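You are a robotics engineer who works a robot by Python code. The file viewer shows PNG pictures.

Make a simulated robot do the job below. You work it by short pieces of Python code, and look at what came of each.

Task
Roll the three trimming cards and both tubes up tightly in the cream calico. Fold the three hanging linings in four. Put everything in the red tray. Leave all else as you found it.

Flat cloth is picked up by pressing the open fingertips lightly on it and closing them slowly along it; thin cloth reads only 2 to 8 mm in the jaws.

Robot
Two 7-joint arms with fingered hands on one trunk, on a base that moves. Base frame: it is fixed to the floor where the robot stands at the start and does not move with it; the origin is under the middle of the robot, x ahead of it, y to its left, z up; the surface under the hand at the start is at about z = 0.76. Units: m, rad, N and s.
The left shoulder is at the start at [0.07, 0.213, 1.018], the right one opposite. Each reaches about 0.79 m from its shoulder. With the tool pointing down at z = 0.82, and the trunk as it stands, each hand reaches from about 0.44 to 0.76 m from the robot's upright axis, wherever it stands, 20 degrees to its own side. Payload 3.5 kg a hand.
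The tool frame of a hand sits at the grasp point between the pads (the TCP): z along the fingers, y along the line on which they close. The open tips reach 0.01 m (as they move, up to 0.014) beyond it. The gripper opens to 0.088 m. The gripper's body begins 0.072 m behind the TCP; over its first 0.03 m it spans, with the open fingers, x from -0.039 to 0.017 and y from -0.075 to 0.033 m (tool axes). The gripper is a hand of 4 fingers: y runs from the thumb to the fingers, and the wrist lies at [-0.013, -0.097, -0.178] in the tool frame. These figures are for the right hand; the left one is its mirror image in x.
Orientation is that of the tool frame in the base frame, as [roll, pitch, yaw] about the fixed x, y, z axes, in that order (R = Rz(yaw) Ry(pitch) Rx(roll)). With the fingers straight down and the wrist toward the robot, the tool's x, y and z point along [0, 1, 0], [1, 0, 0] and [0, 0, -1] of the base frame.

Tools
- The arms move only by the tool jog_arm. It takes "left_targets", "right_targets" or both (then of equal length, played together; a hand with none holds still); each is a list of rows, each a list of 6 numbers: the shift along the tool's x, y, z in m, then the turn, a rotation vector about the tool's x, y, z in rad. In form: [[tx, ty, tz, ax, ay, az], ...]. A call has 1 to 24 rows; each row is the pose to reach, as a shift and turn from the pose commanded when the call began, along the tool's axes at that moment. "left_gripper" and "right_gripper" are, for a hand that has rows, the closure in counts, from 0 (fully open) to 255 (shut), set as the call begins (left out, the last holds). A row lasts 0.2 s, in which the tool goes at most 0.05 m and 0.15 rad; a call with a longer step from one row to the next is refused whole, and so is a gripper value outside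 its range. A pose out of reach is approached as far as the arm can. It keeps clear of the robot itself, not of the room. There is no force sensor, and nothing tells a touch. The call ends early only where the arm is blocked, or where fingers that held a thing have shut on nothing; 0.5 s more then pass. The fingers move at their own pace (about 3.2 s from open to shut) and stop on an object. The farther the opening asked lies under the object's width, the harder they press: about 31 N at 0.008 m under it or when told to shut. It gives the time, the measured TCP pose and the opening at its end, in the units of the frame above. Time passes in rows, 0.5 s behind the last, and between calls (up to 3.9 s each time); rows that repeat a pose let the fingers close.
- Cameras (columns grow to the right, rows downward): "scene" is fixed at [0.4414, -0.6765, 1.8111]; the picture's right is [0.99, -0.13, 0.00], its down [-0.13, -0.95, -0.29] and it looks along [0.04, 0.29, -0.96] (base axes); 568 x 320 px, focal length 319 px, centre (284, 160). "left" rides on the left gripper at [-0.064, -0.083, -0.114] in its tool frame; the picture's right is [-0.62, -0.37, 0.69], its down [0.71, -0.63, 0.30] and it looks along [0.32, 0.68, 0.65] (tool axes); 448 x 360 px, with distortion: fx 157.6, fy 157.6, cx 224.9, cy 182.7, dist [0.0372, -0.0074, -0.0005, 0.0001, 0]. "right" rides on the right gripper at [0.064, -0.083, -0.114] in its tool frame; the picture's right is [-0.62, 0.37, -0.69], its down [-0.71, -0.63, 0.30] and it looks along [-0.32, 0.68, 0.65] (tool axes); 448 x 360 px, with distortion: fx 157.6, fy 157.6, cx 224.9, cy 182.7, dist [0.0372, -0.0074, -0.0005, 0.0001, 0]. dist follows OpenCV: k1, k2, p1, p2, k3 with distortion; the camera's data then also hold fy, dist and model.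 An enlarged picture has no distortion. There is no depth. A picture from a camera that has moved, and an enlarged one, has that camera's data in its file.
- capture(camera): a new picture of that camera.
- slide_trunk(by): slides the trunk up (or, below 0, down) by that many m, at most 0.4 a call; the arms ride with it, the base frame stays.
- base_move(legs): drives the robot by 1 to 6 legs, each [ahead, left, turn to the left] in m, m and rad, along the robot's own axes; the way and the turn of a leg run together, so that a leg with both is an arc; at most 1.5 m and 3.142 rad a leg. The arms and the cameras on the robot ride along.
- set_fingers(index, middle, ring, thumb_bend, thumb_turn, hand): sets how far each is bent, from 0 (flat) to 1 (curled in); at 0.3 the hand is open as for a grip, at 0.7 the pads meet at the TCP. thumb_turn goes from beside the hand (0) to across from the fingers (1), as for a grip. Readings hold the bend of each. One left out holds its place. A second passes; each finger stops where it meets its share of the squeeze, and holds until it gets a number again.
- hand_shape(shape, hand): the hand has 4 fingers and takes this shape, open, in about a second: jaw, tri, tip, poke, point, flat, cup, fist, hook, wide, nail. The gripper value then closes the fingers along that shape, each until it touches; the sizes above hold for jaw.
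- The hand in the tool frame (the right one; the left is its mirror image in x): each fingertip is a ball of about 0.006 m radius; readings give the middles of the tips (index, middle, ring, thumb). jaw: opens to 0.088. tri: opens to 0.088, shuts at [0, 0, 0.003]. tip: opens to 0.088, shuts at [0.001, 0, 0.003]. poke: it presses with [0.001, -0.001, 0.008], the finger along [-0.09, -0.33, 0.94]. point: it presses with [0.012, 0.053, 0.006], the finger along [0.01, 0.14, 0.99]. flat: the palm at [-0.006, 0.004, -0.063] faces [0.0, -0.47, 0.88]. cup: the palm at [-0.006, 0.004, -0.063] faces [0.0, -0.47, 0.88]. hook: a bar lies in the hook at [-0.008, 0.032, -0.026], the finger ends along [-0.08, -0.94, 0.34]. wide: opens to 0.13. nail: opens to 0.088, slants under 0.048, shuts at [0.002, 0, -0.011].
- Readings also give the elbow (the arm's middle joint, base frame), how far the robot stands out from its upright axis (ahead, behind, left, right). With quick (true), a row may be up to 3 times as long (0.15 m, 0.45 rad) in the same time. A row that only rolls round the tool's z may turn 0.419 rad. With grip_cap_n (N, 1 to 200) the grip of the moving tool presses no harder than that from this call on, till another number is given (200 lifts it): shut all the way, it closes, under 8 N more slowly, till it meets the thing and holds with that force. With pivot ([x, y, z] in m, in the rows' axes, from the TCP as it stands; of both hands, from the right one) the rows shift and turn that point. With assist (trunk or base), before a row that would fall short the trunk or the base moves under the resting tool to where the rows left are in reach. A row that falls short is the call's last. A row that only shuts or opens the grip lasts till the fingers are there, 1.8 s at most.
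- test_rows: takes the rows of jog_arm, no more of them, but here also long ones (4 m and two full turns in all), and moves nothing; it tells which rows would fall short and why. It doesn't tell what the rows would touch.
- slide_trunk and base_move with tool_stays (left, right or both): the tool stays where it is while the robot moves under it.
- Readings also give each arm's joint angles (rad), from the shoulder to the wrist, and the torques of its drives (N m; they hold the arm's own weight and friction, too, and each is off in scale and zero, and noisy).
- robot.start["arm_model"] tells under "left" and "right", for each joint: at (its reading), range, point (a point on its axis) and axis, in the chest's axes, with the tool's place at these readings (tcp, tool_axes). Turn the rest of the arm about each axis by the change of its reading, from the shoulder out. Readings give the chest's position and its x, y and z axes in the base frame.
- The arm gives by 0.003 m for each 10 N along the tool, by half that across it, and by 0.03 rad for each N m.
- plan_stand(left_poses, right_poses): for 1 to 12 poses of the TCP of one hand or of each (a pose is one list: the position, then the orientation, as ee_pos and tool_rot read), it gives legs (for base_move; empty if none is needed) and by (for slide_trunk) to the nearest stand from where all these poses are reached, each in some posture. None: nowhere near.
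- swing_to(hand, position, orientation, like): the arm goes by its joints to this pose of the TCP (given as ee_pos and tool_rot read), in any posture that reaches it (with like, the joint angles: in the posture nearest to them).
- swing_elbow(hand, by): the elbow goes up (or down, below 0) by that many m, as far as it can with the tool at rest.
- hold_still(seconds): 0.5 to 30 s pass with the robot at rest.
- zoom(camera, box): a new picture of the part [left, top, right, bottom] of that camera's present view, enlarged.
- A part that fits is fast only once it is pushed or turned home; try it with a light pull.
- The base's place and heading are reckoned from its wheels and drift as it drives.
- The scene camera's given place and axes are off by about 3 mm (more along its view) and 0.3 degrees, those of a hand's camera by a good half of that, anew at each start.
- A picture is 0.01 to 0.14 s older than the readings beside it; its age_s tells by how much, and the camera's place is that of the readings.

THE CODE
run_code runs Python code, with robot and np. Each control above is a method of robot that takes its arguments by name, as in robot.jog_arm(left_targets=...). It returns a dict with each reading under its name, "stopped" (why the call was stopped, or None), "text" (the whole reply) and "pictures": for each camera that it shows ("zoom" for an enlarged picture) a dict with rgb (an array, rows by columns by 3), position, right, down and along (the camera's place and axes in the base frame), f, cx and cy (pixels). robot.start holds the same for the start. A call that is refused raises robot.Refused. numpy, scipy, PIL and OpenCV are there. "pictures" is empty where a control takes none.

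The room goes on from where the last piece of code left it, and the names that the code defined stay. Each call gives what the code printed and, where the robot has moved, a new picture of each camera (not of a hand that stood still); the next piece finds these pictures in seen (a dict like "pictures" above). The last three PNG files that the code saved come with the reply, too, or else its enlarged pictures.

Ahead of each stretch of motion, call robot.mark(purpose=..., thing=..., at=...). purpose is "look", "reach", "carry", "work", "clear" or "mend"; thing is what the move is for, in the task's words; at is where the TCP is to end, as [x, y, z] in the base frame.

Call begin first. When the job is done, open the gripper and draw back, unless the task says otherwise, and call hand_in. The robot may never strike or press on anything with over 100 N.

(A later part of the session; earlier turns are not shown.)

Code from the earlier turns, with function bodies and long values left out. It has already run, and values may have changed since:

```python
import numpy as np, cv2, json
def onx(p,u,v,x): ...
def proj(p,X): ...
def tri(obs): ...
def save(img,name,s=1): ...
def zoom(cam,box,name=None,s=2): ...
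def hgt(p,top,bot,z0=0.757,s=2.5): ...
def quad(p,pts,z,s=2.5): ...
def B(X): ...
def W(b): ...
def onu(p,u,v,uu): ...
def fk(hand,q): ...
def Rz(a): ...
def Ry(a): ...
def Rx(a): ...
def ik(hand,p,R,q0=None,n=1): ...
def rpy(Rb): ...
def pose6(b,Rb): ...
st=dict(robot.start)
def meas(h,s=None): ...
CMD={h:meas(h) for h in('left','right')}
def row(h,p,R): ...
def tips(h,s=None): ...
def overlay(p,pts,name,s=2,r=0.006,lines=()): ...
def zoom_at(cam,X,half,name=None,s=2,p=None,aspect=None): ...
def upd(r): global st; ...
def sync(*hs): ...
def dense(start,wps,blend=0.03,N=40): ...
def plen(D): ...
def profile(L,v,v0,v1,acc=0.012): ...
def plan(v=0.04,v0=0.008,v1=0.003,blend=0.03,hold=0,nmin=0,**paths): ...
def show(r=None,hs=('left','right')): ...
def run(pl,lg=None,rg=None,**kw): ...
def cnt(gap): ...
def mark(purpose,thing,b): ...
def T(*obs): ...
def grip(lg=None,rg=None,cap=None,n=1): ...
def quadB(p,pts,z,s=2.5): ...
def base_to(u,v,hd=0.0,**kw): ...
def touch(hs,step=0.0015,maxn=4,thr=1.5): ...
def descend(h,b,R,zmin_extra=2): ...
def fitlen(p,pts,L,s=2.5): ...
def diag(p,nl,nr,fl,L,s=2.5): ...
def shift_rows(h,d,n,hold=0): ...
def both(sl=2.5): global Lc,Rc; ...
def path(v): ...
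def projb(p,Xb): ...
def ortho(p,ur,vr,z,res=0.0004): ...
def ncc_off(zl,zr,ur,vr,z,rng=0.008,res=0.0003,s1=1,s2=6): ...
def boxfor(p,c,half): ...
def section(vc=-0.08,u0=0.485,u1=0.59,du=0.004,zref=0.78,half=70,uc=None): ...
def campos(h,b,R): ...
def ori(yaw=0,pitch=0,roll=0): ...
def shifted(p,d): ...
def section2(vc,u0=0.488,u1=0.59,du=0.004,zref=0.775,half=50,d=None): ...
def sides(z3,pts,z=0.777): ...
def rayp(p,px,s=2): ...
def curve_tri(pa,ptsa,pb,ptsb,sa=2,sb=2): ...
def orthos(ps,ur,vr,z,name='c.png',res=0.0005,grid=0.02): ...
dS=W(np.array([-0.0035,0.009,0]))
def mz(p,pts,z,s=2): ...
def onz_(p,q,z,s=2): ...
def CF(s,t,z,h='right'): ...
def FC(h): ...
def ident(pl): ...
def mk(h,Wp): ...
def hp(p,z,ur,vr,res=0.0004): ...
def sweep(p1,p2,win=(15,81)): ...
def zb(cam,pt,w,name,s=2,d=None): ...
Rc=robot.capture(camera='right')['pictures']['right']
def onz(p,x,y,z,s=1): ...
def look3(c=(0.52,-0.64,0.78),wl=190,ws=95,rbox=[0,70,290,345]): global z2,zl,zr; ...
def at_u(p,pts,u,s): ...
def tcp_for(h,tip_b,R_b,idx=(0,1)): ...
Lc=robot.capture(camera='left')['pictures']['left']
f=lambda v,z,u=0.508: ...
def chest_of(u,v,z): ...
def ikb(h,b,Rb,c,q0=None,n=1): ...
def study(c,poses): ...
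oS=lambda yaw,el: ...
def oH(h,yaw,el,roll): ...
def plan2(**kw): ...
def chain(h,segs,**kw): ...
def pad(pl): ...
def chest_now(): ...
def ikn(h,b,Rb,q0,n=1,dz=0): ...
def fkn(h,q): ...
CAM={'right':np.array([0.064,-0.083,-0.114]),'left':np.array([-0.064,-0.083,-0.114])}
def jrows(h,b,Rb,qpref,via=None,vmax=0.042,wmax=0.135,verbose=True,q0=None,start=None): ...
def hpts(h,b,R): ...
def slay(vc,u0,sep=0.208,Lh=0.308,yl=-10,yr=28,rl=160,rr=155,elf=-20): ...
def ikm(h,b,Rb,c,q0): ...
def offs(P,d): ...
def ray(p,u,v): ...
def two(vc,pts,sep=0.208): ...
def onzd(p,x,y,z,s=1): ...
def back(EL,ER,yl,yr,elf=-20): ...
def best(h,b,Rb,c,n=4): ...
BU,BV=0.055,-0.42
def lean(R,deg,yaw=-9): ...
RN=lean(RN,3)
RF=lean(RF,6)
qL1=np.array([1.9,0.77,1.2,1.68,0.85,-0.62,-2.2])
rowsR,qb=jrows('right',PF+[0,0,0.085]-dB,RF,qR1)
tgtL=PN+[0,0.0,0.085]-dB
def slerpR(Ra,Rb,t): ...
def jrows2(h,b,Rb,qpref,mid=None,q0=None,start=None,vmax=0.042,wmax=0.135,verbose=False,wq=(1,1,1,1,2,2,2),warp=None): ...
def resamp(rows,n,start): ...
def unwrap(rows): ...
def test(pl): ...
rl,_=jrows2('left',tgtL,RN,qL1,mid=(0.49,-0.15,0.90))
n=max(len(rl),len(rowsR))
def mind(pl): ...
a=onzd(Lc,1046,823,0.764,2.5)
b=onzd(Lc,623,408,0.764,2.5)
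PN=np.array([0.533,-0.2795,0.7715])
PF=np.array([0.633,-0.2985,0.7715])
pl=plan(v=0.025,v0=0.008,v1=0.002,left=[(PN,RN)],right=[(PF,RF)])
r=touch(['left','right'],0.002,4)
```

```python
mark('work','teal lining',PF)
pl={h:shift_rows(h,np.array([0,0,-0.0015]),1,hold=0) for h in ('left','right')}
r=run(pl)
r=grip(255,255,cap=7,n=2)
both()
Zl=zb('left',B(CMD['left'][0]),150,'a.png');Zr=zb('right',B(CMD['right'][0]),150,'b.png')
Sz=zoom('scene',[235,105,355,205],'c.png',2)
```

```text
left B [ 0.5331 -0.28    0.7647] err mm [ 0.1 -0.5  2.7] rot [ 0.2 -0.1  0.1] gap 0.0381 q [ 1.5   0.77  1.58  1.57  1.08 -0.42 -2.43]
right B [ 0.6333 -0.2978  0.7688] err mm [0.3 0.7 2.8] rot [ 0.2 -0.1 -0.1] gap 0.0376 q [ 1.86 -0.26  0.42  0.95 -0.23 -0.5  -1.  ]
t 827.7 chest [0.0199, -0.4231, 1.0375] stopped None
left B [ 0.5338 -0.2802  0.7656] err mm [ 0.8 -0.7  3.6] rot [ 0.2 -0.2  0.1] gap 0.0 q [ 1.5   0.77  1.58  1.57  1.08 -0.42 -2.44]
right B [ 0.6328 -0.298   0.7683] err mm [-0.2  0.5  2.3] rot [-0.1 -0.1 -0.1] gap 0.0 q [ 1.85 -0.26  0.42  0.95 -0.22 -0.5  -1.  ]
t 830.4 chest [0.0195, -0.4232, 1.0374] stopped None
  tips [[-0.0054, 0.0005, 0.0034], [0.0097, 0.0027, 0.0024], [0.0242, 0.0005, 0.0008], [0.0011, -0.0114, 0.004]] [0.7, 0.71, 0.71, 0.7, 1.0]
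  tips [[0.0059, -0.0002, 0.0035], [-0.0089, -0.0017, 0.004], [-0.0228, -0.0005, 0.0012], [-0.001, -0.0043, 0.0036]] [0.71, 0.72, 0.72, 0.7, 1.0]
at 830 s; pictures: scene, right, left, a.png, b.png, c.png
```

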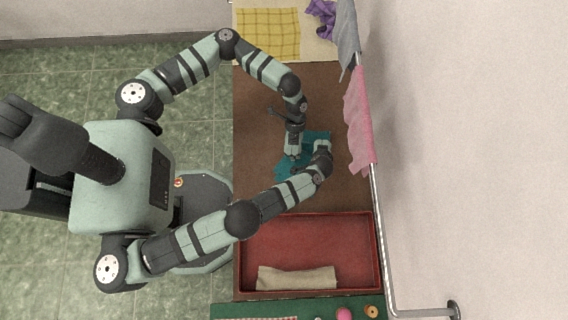

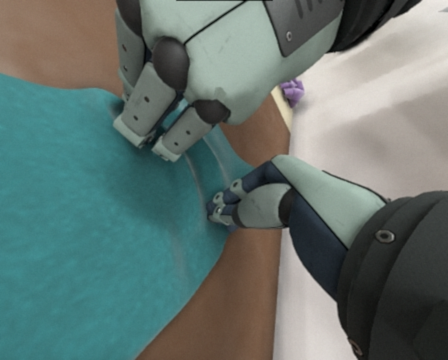

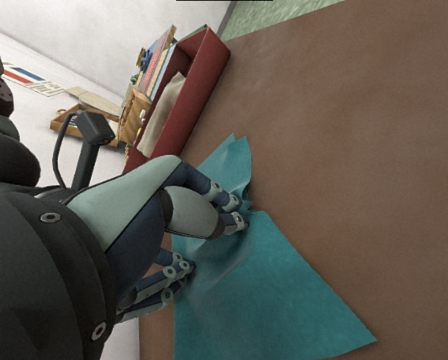

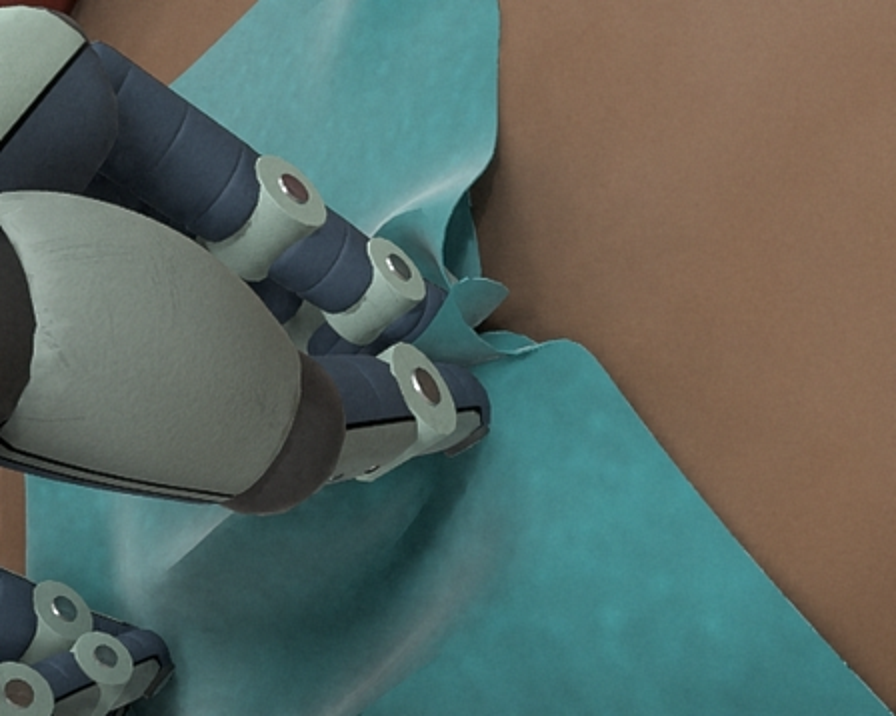

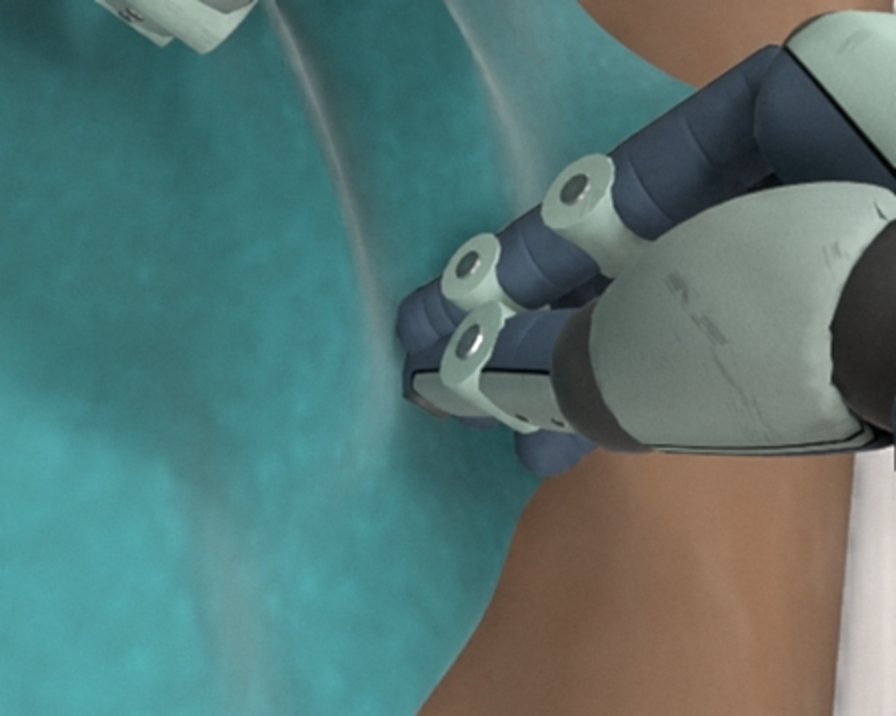

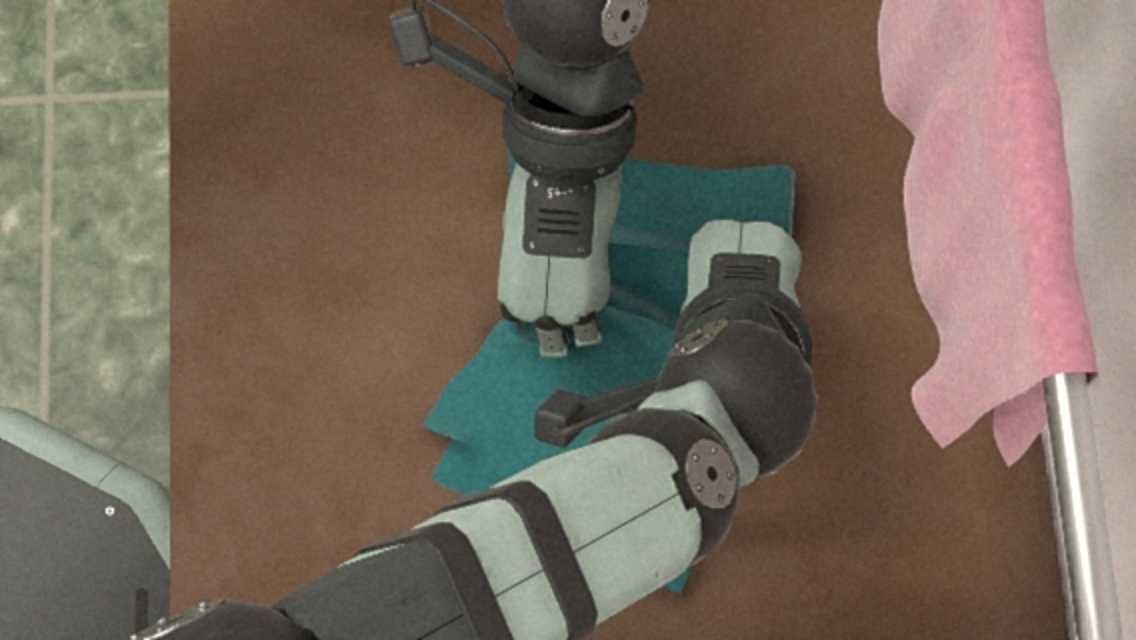

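```python
mark('mend','teal lining',PF+[0,0,0.02])
pl={'left':shift_rows('left',np.array([0,0,0.026]),5,hold=0),'right':shift_rows('right',np.array([0,0,0.03]),5,hold=0)}
r=run({h:pl[h][:2] for h in pl})
r=run({h:pl[h][2:]+[pl[h][-1]]*3 for h in pl},rg=cnt(0.045))
print(st['left_fingertips'])
both()
Zl=zb('left',B(CMD['left'][0]),150,'a.png')
Sz=zoom('scene',[235,105,355,205],'c.png',2)
```

```text
left B [ 0.533  -0.2793  0.7721] err mm [ 0.   0.2 -0.3] rot [0.2 0.  0.2] gap 0.0 q [ 1.52  0.77  1.58  1.58  1.09 -0.43 -2.42]
right B [ 0.6336 -0.2982  0.778 ] err mm [0.6 0.3 0. ] rot [-0.1 -0.  -0. ] gap 0.0 q [ 1.88 -0.26  0.42  0.97 -0.23 -0.51 -0.99]
t 831.3 chest [0.0209, -0.4231, 1.0372] stopped None
left B [ 0.5337 -0.2797  0.7876] err mm [ 0.7 -0.2 -0.4] rot [0.1 0.1 0.2] gap 0.0 q [ 1.55  0.78  1.58  1.59  1.11 -0.45 -2.4 ]
right B [ 0.6332 -0.2986  0.7956] err mm [ 0.2 -0.1 -0.4] rot [-0.   0.1 -0. ] gap 0.044 q [ 1.93 -0.25  0.43  0.99 -0.23 -0.53 -0.97]
t 832.6 chest [0.0211, -0.4231, 1.0372] stopped None
[[-0.0048, 0.0009, 0.004], [0.0086, 0.0021, 0.0036], [0.0235, -0.0023, -0.0004], [0.0009, -0.0098, 0.0041]]
at 833 s; pictures: scene, right, left, b.png, a.png, c.png
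```

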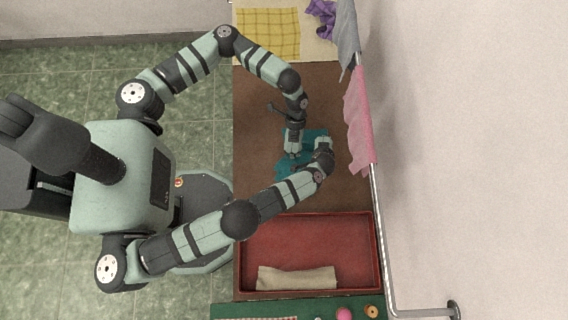

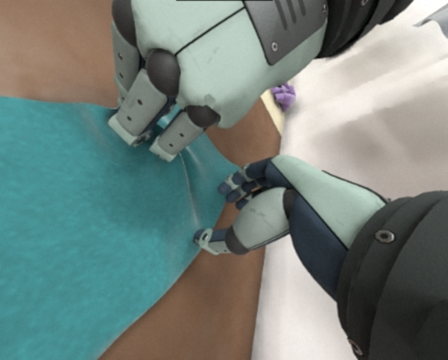

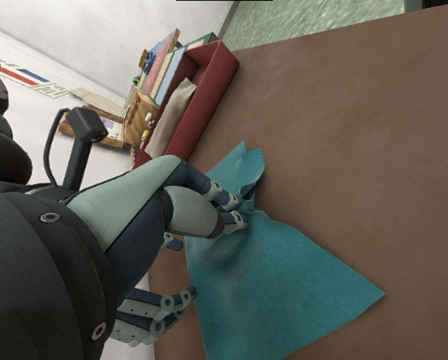

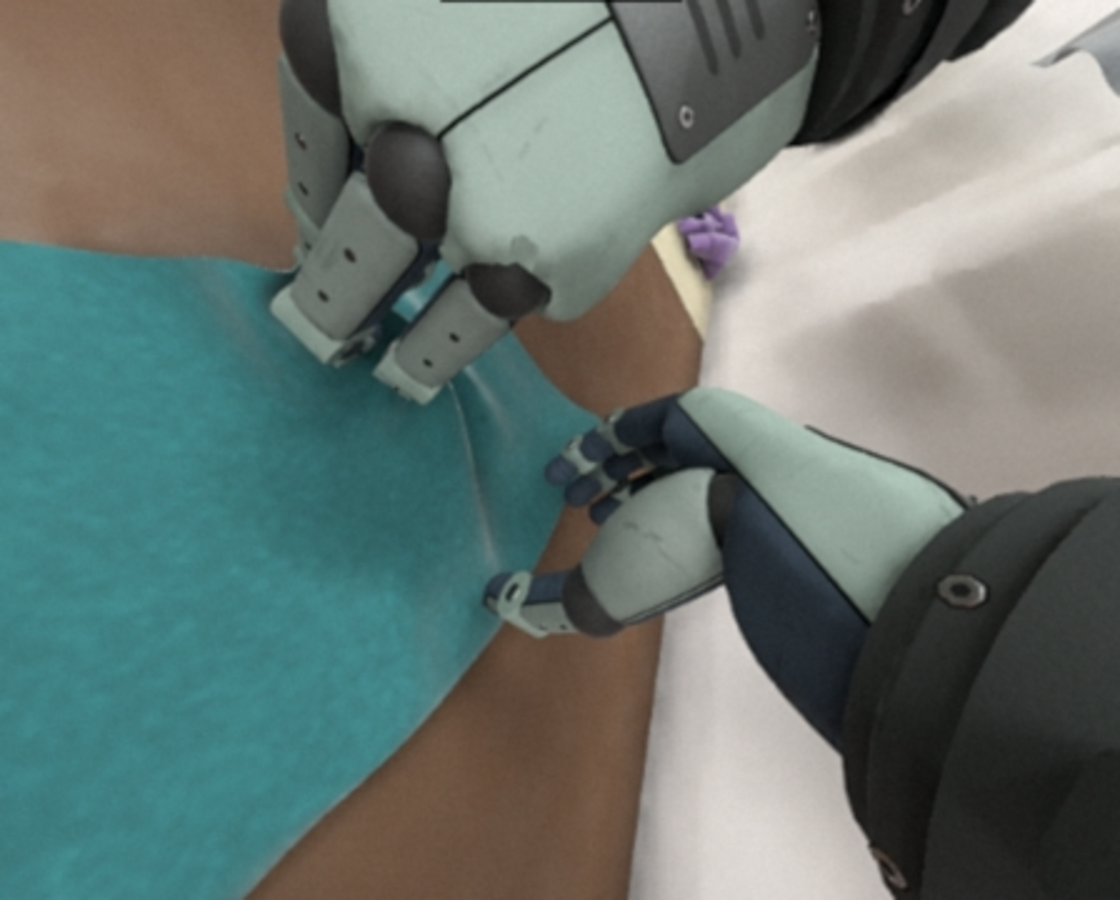

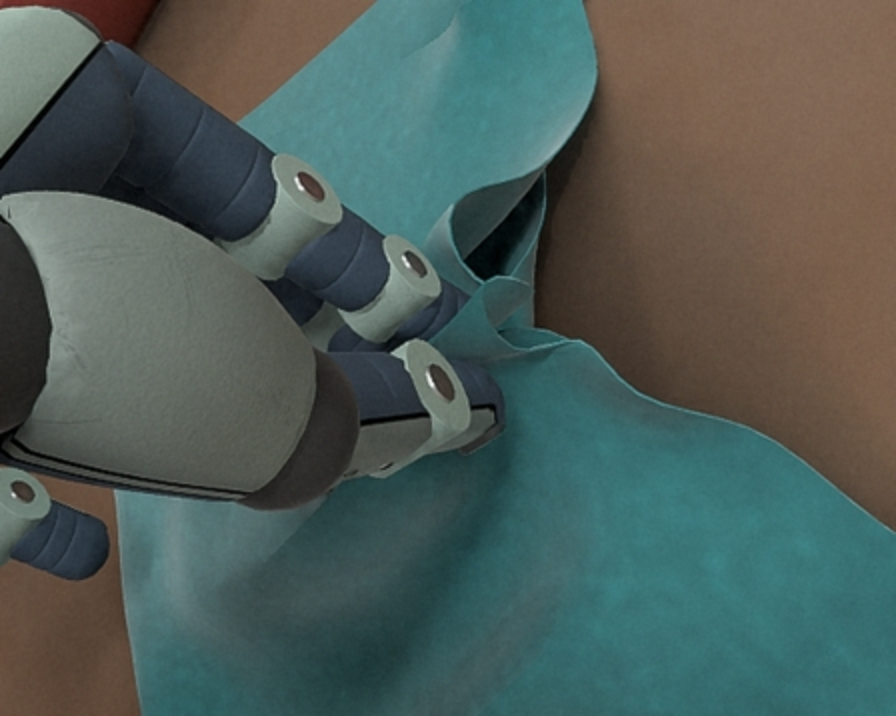

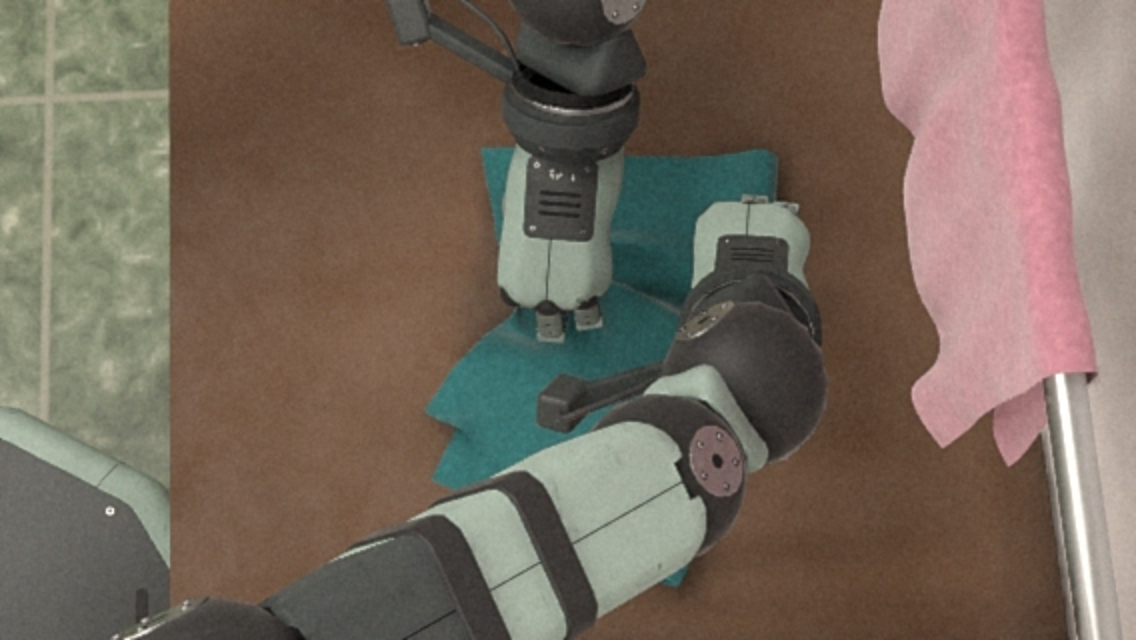

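```python
Ss=shifted(Sz,dS)
for z in (0.768,0.778,0.788):
    print(z,'Rcam ridge',[onzd(Rc,*xy,z,2.5)[:2] for xy in ((455,392),(472,470),(494,560))],'scene',[np.array(onz(Ss,*xy,z,2))[:2] for xy in ((612,283),(650,297),(690,313))])
print('fold',[onzd(Rc,*xy,0.768,2.5)[:2] for xy in ((600,415),(562,515),(500,630),(400,750),(250,893))])
print('corners scene',[np.array(onz(Ss,*xy,0.765,2))[:2] for xy in ((481,149),(777,153),(678,586),(426,413),(434,480))])
Zr=zoom('right',[110,120,270,290],'a.png',2)
```

```text
0.768 Rcam ridge [array([ 0.5839, -0.2549]), array([ 0.6087, -0.2794]), array([ 0.6376, -0.306 ])] scene [array([ 0.573, -0.27 ]), array([ 0.593, -0.279]), array([ 0.613, -0.289])]
0.778 Rcam ridge [array([ 0.581 , -0.2633]), array([ 0.604 , -0.2859]), array([ 0.6307, -0.3106])] scene [array([ 0.572, -0.274]), array([ 0.592, -0.283]), array([ 0.612, -0.293])]
0.788 Rcam ridge [array([ 0.5781, -0.2717]), array([ 0.5992, -0.2925]), array([ 0.6239, -0.3152])] scene [array([ 0.571, -0.277]), array([ 0.591, -0.286]), array([ 0.611, -0.296])]
fold [array([ 0.6697, -0.1822]), array([ 0.6661, -0.2638]), array([ 0.654 , -0.3283]), array([ 0.6334, -0.3728]), array([ 0.612 , -0.4045])]
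corners scene [array([ 0.506, -0.188]), array([ 0.669, -0.198]), array([ 0.596, -0.437]), array([ 0.47 , -0.338]), array([ 0.473, -0.374])]
at 833 s; pictures: a.png
```

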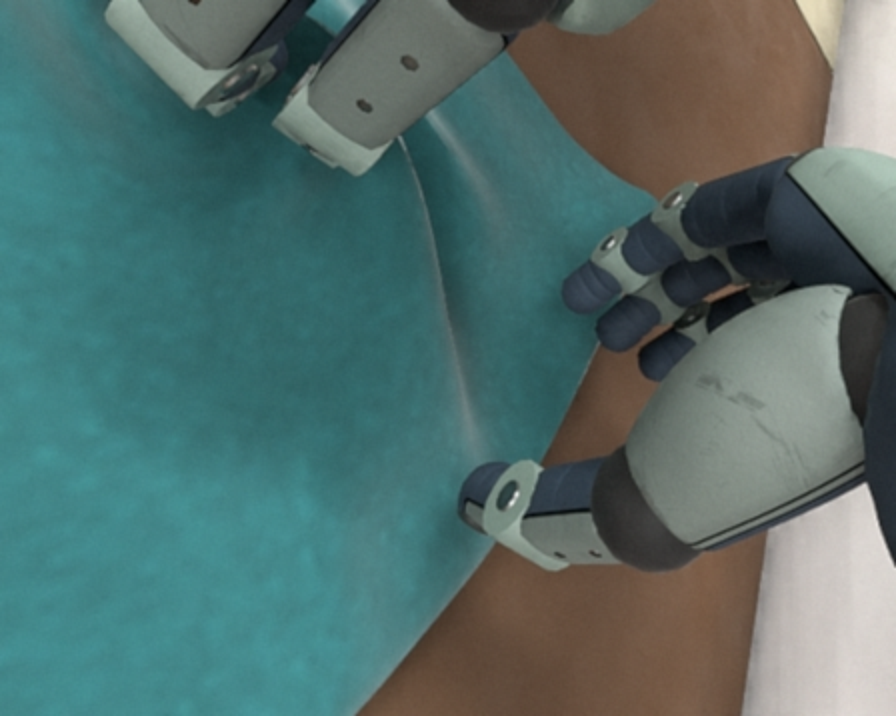

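```python
RF2=lean(ori(77),2,-13);PF2=np.array([0.626,-0.305,0.7645])
pl=plan(v=0.012,v0=0.006,v1=0.002,right=[(PF2+[0,0,0.012],RF2),(PF2,RF2)],blend=0.008);r=test(pl);assert 'every row' in r['text']
mark('mend','teal lining',PF2)
r=run(pl,rg=cnt(0.040))
print(st['right_fingertips'])
r=grip(rg=255,cap=7,n=2)
both()
Zr=zb('right',B(CMD['right'][0]),150,'b.png')
```

```text
5 rows: every row is in reach
right B [ 0.6264 -0.304   0.7682] err mm [0.4 1.  3.7] rot [ 0.6 -0.1  0.1] gap 0.0405 q [ 1.86 -0.23  0.44  0.99 -0.22 -0.5  -0.93]
t 834.0 chest [0.0199, -0.4232, 1.0374] stopped None
[[0.0052, 0.0259, 0.0018], [-0.0102, 0.0262, 0.0022], [-0.0225, 0.027, 0.0004], [0.0007, -0.0274, 0.0031]]
right B [ 0.6266 -0.3032  0.7694] err mm [0.6 1.8 4.9] rot [ 0.6 -0.3  0.2] gap 0.0 q [ 1.87 -0.23  0.44  0.99 -0.22 -0.5  -0.93]
t 836.6 chest [0.0197, -0.423, 1.0373] stopped None
  tips [[0.0059, 0.0043, 0.0039], [-0.0094, 0.0028, 0.0052], [-0.0228, -0.0002, -0.0004], [-0.0001, -0.0077, 0.0027]] [0.66, 0.7, 0.72, 0.7, 1.0]
at 837 s; pictures: scene, right, a.png, b.png
```

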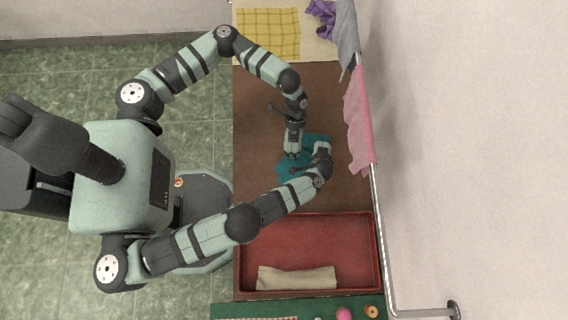

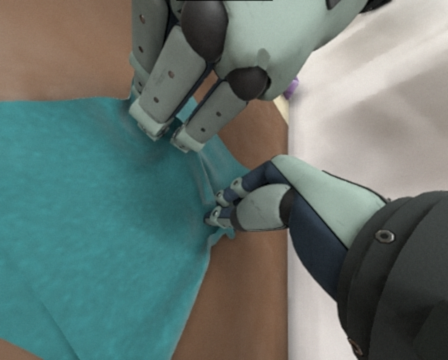

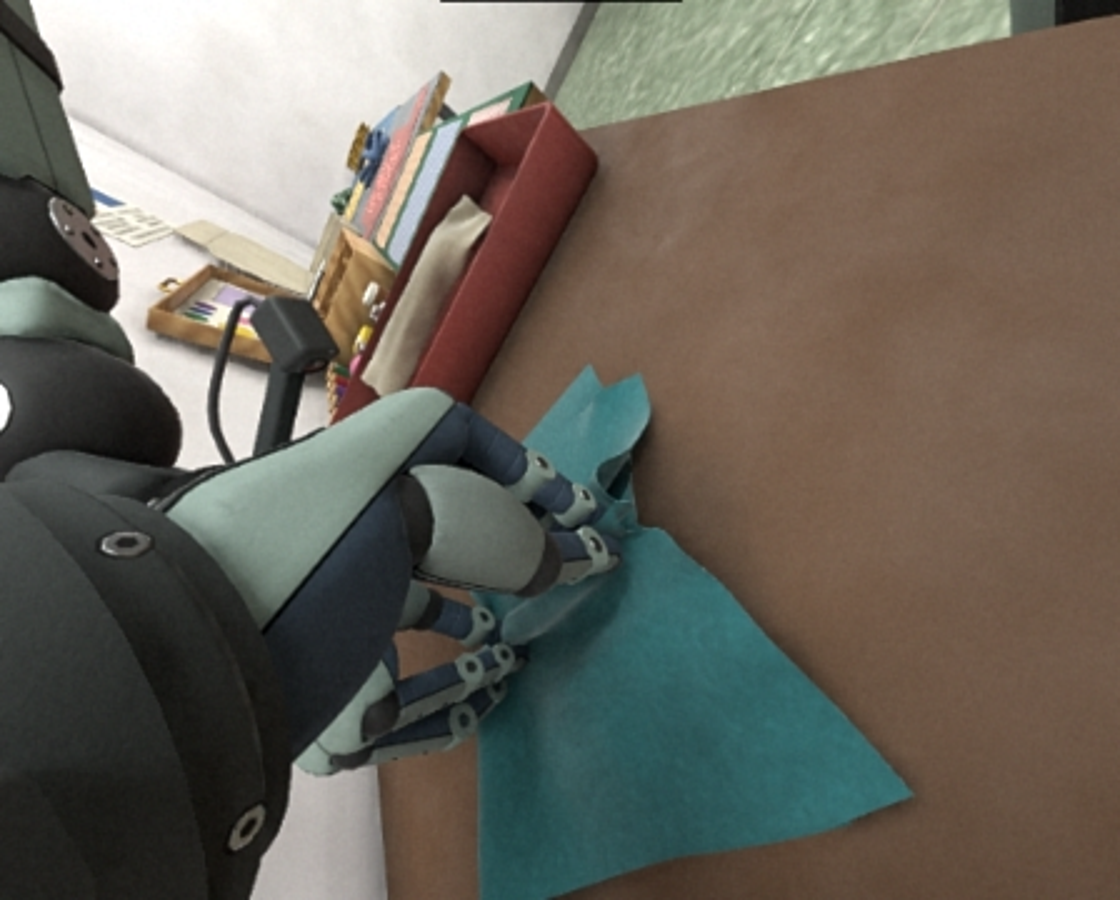

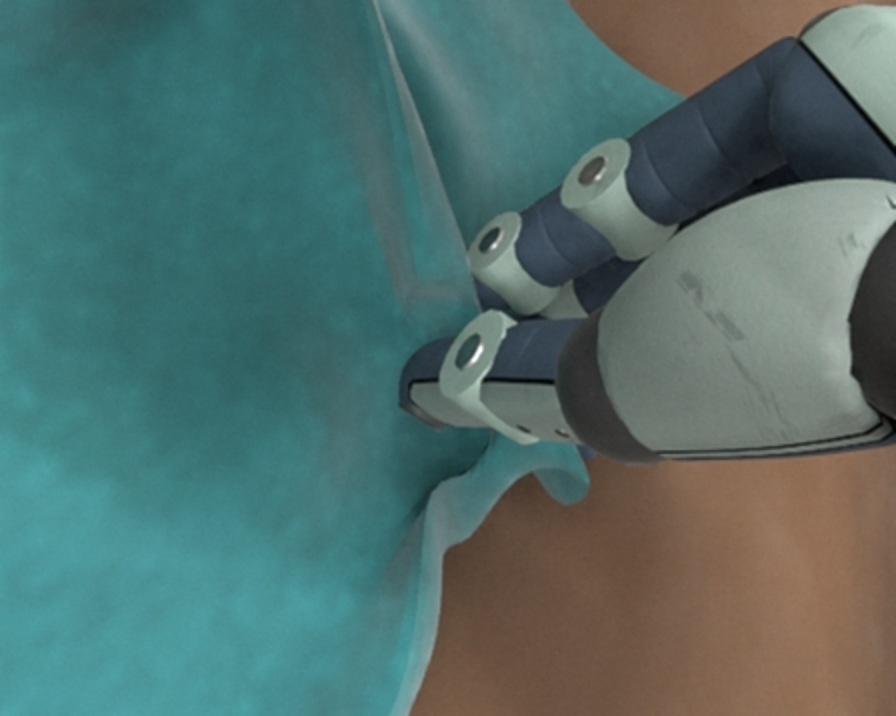

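```python
RN9=lean(ori(-90),3,0);RF9=lean(ori(88),5,0)
pl=plan(v=0.022,v0=0.005,v1=0.004,blend=0.03,left=[((0.525,-0.285,0.845),RN),((0.49,-0.31,0.935),RN9)],right=[((0.619,-0.305,0.845),RF2),((0.587,-0.31,0.935),RF9)])
r=test(pl);assert 'every row' in r['text']
print([round(float(np.linalg.norm(a[0]-b[0])),3) for a,b in zip(pl['left'],pl['right'])])
mark('work','teal lining',(0.587,-0.31,0.935))
r=run(pl)
print(st['left_fingertips'],st['right_fingertips'])
both()
Sz=zoom('scene',[235,105,355,205],'c.png',2)
```

```text
10 rows: every row is in reach
[0.099, 0.099, 0.099, 0.1, 0.1, 0.099, 0.098, 0.098, 0.097, 0.097]
left B [ 0.4911 -0.3101  0.9351] err mm [ 1.1 -0.1  0.1] rot [ 0.1  0.  -0.2] gap 0.0 q [ 1.83  0.82  1.74  1.87  1.22 -0.5  -1.88]
right B [ 0.5875 -0.3098  0.9348] err mm [ 0.5  0.2 -0.2] rot [0.  0.1 0.1] gap 0.0 q [ 2.29 -0.14  0.53  1.22 -0.31 -0.7  -0.91]
t 839.5 chest [0.0206, -0.4231, 1.0372] stopped None
[[-0.0048, 0.0009, 0.004], [0.0086, 0.0021, 0.0036], [0.0235, -0.0023, -0.0004], [0.0009, -0.0098, 0.0041]] [[0.0059, 0.0043, 0.0039], [-0.0094, 0.0028, 0.0052], [-0.0228, -0.0002, -0.0004], [-0.0001, -0.0077, 0.0027]]
at 840 s; pictures: scene, right, left, a.png, b.png, c.png
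```

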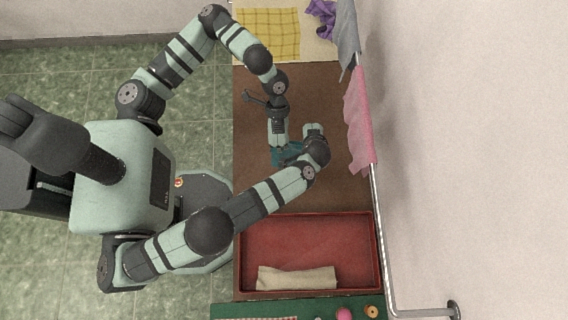

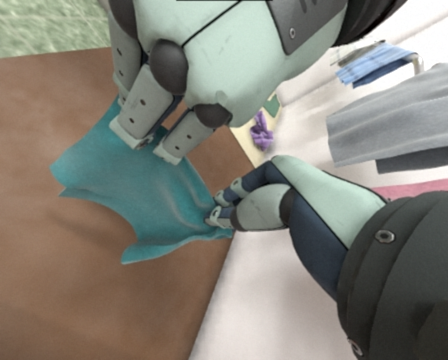

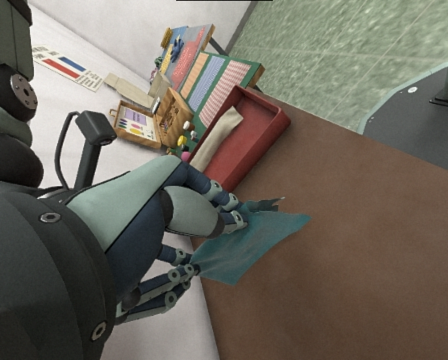

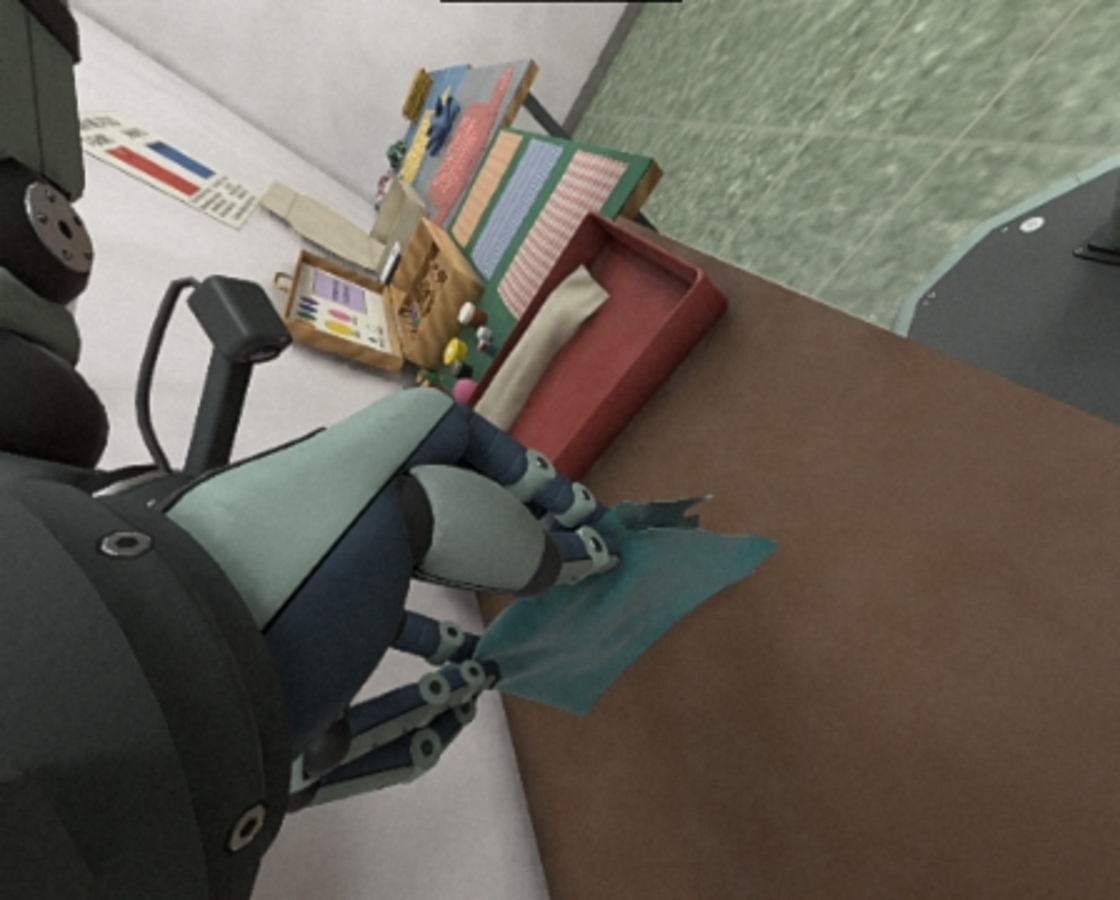

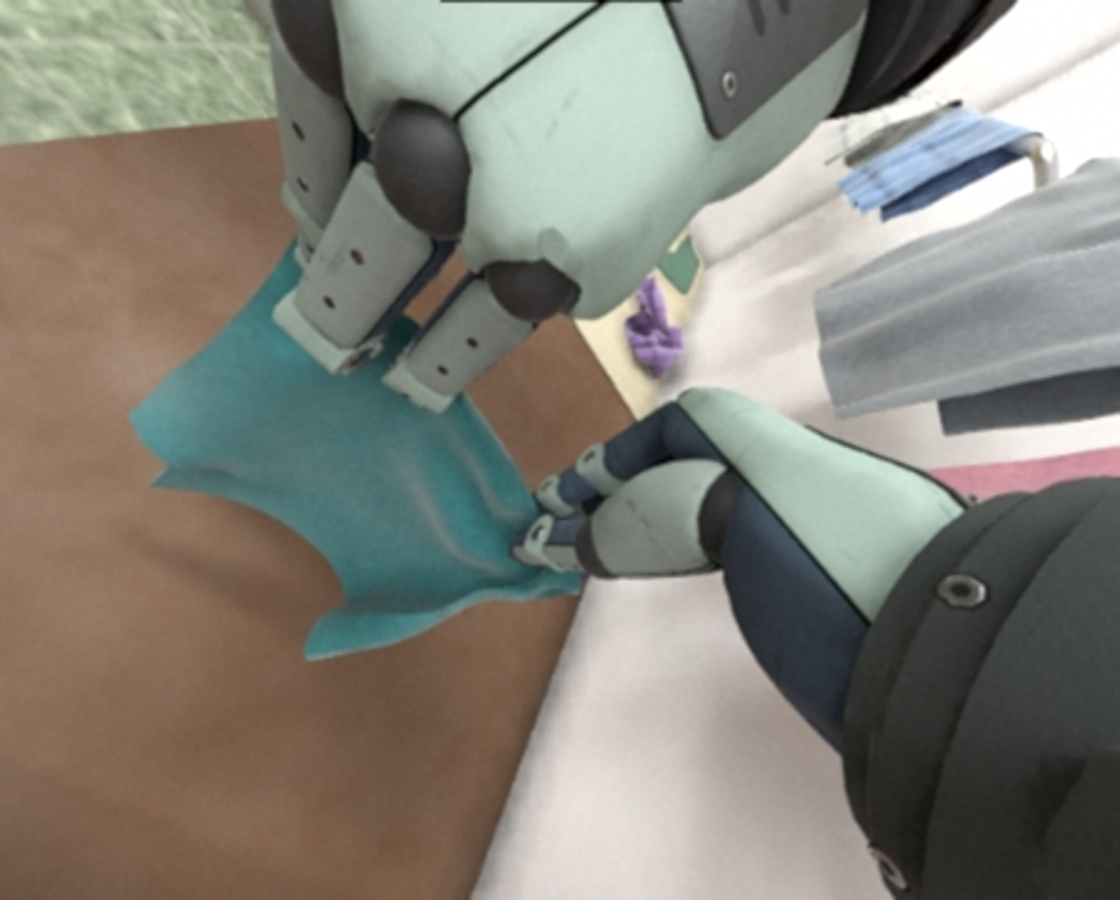

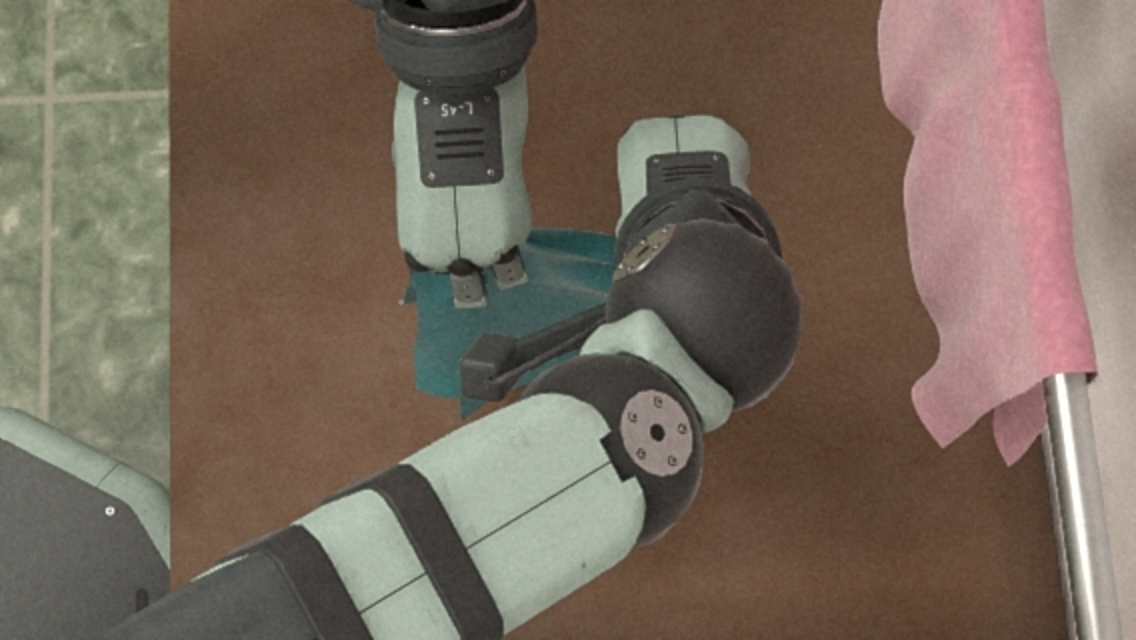

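```python
St=zoom('scene',[230,195,400,305],'c.png',2);Ss=shifted(St,dS)
orthos([Ss],(0.33,0.79),(-0.75,-0.46),0.78,res=0.0005,grid=0.02) if False else None
def tilt(R,deg): return Rx(deg)@R      # + : fingers point to the left, wrist leads to the right
print(tilt(ori(90),15)[:,2].round(2))
def laypath(uL,sep,vend,zend,tl=12,tr=12,ll=3,lr=5):
    out={}
    for h,u,R0,t in (('left',uL,lean(ori(-90),ll,0),tl),('right',uL+sep,lean(ori(90),lr,0),tr)):
        out[h]=[((u,-0.425,0.892),R0),((u,-0.52,0.872),tilt(R0,t*0.5)),((u,vend+0.012,zend+0.035),tilt(R0,t)),((u,vend,zend),tilt(R0,t))]
    return out
for tl,tr in ((20,15),(12,12),(5,10)):
    P=laypath(0.432,0.098,-0.618,0.779,tl,tr);pl=plan(v=0.022,v0=0.005,v1=0.003,blend=0.03,**P);r=test(pl);print(min(mind(pl)))
```

```text
[ 0.    0.26 -0.97]
19 rows: every row is in reach
0.095
19 rows: every row is in reach
0.095
19 rows: every row is in reach
0.095
at 840 s; pictures: scene, c.png
```

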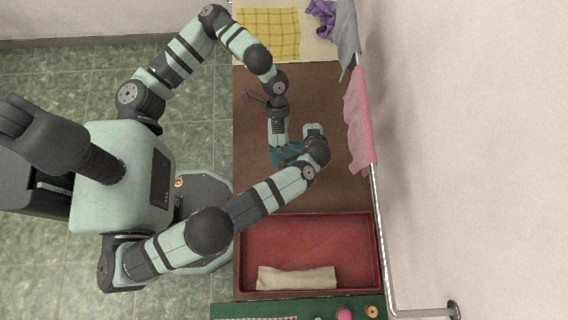

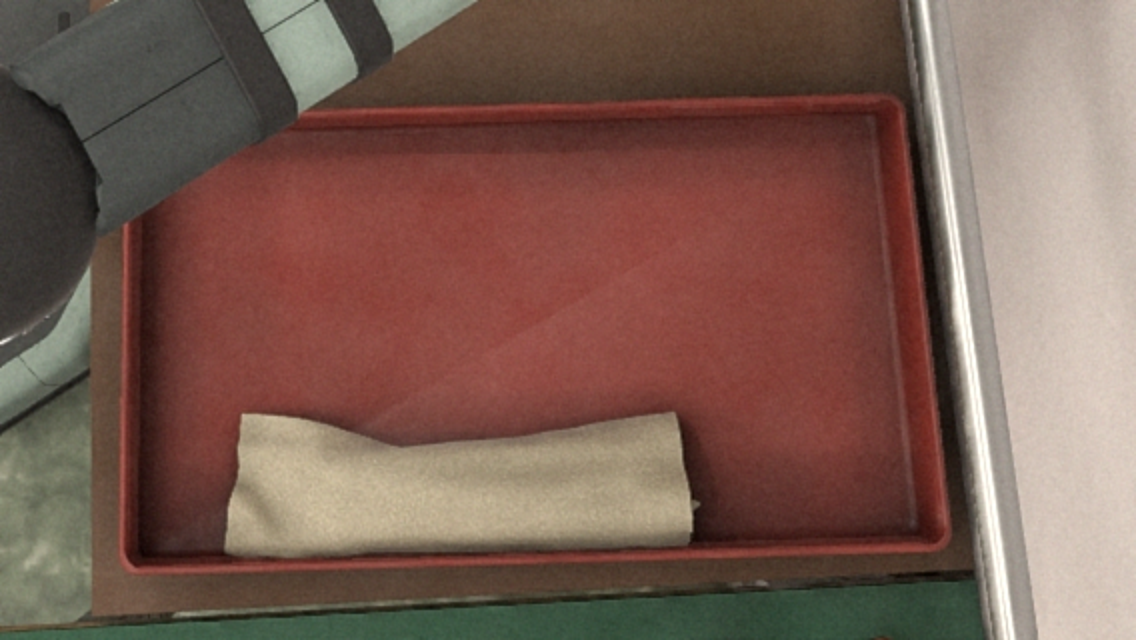

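```python
print('roll',[onz(Ss,*xy,0.78,2) for xy in ((243,413),(330,425),(400,446),(560,430),(676,412))])
print('rim',[onz(Ss,*xy,0.81,2) for xy in ((310,119),(600,107),(890,100))],'floor edge',[onz(Ss,*xy,0.763,2) for xy in ((400,128),(870,117),(915,528))])
print(B([*st['robot x, y, heading'][:2],0]))
# where the cameras put the rim, in each arm's own reckoning
print('L rim',[onzd(Lc,*xy,0.81,2.5) for xy in ((700,290),(610,385),(540,455))])
print('hanging corners L cam');
for xy in ((776,543),(586,712),(712,496)):
    print([onzd(Lc,*xy,z,2.5) for z in (0.81,0.83)])
for xy in ((130,417),(152,485),(306,658)):
    print([onzd(Rc,*xy,z,2.5) for z in (0.81,0.83)])
print(T((Lc,712,496,2.5),(Rc,130,417,2.5)),T((Lc,697,526,2.5),(Rc,152,485,2.5)))
```

```text
roll [array([ 0.417, -0.646,  0.78 ]), array([ 0.462, -0.654,  0.78 ]), array([ 0.499, -0.666,  0.78 ]), array([ 0.583, -0.663,  0.78 ]), array([ 0.645, -0.656,  0.78 ])]
rim [array([ 0.459, -0.498,  0.81 ]), array([ 0.614, -0.499,  0.81 ]), array([ 0.77 , -0.502,  0.81 ])] floor edge [array([ 0.507, -0.499,  0.763]), array([ 0.771, -0.506,  0.763]), array([ 0.768, -0.721,  0.763])]
[ 0.0486 -0.4242  0.    ]
L rim [array([ 0.3748, -0.4747,  0.81  ]), array([ 0.4743, -0.4887,  0.81  ]), array([ 0.5741, -0.5066,  0.81  ])]
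hanging corners L cam
[array([ 0.465 , -0.3016,  0.81  ]), array([ 0.4613, -0.2952,  0.83  ])]
[array([ 0.6404, -0.2978,  0.81  ]), array([ 0.6218, -0.2917,  0.83  ])]
[array([ 0.4735, -0.3469,  0.81  ]), array([ 0.469 , -0.3366,  0.83  ])]
[array([ 0.4646, -0.3289,  0.81  ]), array([ 0.4685, -0.3341,  0.83  ])]
[array([ 0.4897, -0.3442,  0.81  ]), array([ 0.4915, -0.3482,  0.83  ])]
[array([ 0.5865, -0.3666,  0.81  ]), array([ 0.58  , -0.3686,  0.83  ])]
(array([ 0.4687, -0.335 ,  0.8328]), array([0.0004, 0.0004])) (array([ 0.4919, -0.3422,  0.8071]), array([0.0029, 0.0029]))
at 840 s; pictures: none, as the robot has not moved
```

```python
def laypath(uL,sep,vend,zend,tl=15,tr=14,ll=3,lr=5,z0=0.897):
    out={}
    for h,u,R0,t,dv in (('left',uL,lean(ori(-90),ll,0),tl,0.005),('right',uL+sep,lean(ori(90),lr,0),tr,0)):
        out[h]=[((u,-0.425+dv,z0),R0),((u,-0.52+dv,0.874),tilt(R0,t*0.5)),((u,vend+0.008+dv,zend+0.04),tilt(R0,t),0.02),((u,vend+dv,zend),tilt(R0,t))]
    return out
P=laypath(0.432,0.098,-0.626,0.781);pl=plan(v=0.02,v0=0.005,v1=0.003,blend=0.03,**P);r=test(pl);assert 'every row' in r['text']
mark('carry','teal lining',P['right'][-1][0])
r=run(pl)
print(st['left_fingertips'],st['right_fingertips'])
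both()
St=zoom('scene',[230,195,400,305],'c.png',2)
```

```text
21 rows: every row is in reach
left B [ 0.4322 -0.6208  0.78  ] err mm [ 0.2  0.2 -1. ] rot [ 0.2 -0.1 -0. ] gap 0.0 q [ 1.68 -0.31  1.46  1.28  1.08 -0.08 -1.54]
right B [ 0.5297 -0.6279  0.7808] err mm [-0.3 -1.9 -0.2] rot [ 0.1 -0.1 -0.3] gap 0.0 q [ 2.16  0.6   0.    1.66 -0.66 -0.66 -1.69]
t 845.2 chest [0.02, -0.4259, 1.0376] stopped None
[[-0.0048, 0.0009, 0.004], [0.0086, 0.0021, 0.0036], [0.0235, -0.0023, -0.0004], [0.0009, -0.0098, 0.0041]] [[0.0059, 0.0043, 0.0039], [-0.0094, 0.0028, 0.0052], [-0.0228, -0.0002, -0.0004], [-0.0001, -0.0077, 0.0027]]
at 845 s; pictures: scene, right, left, a.png, b.png, c.png
```

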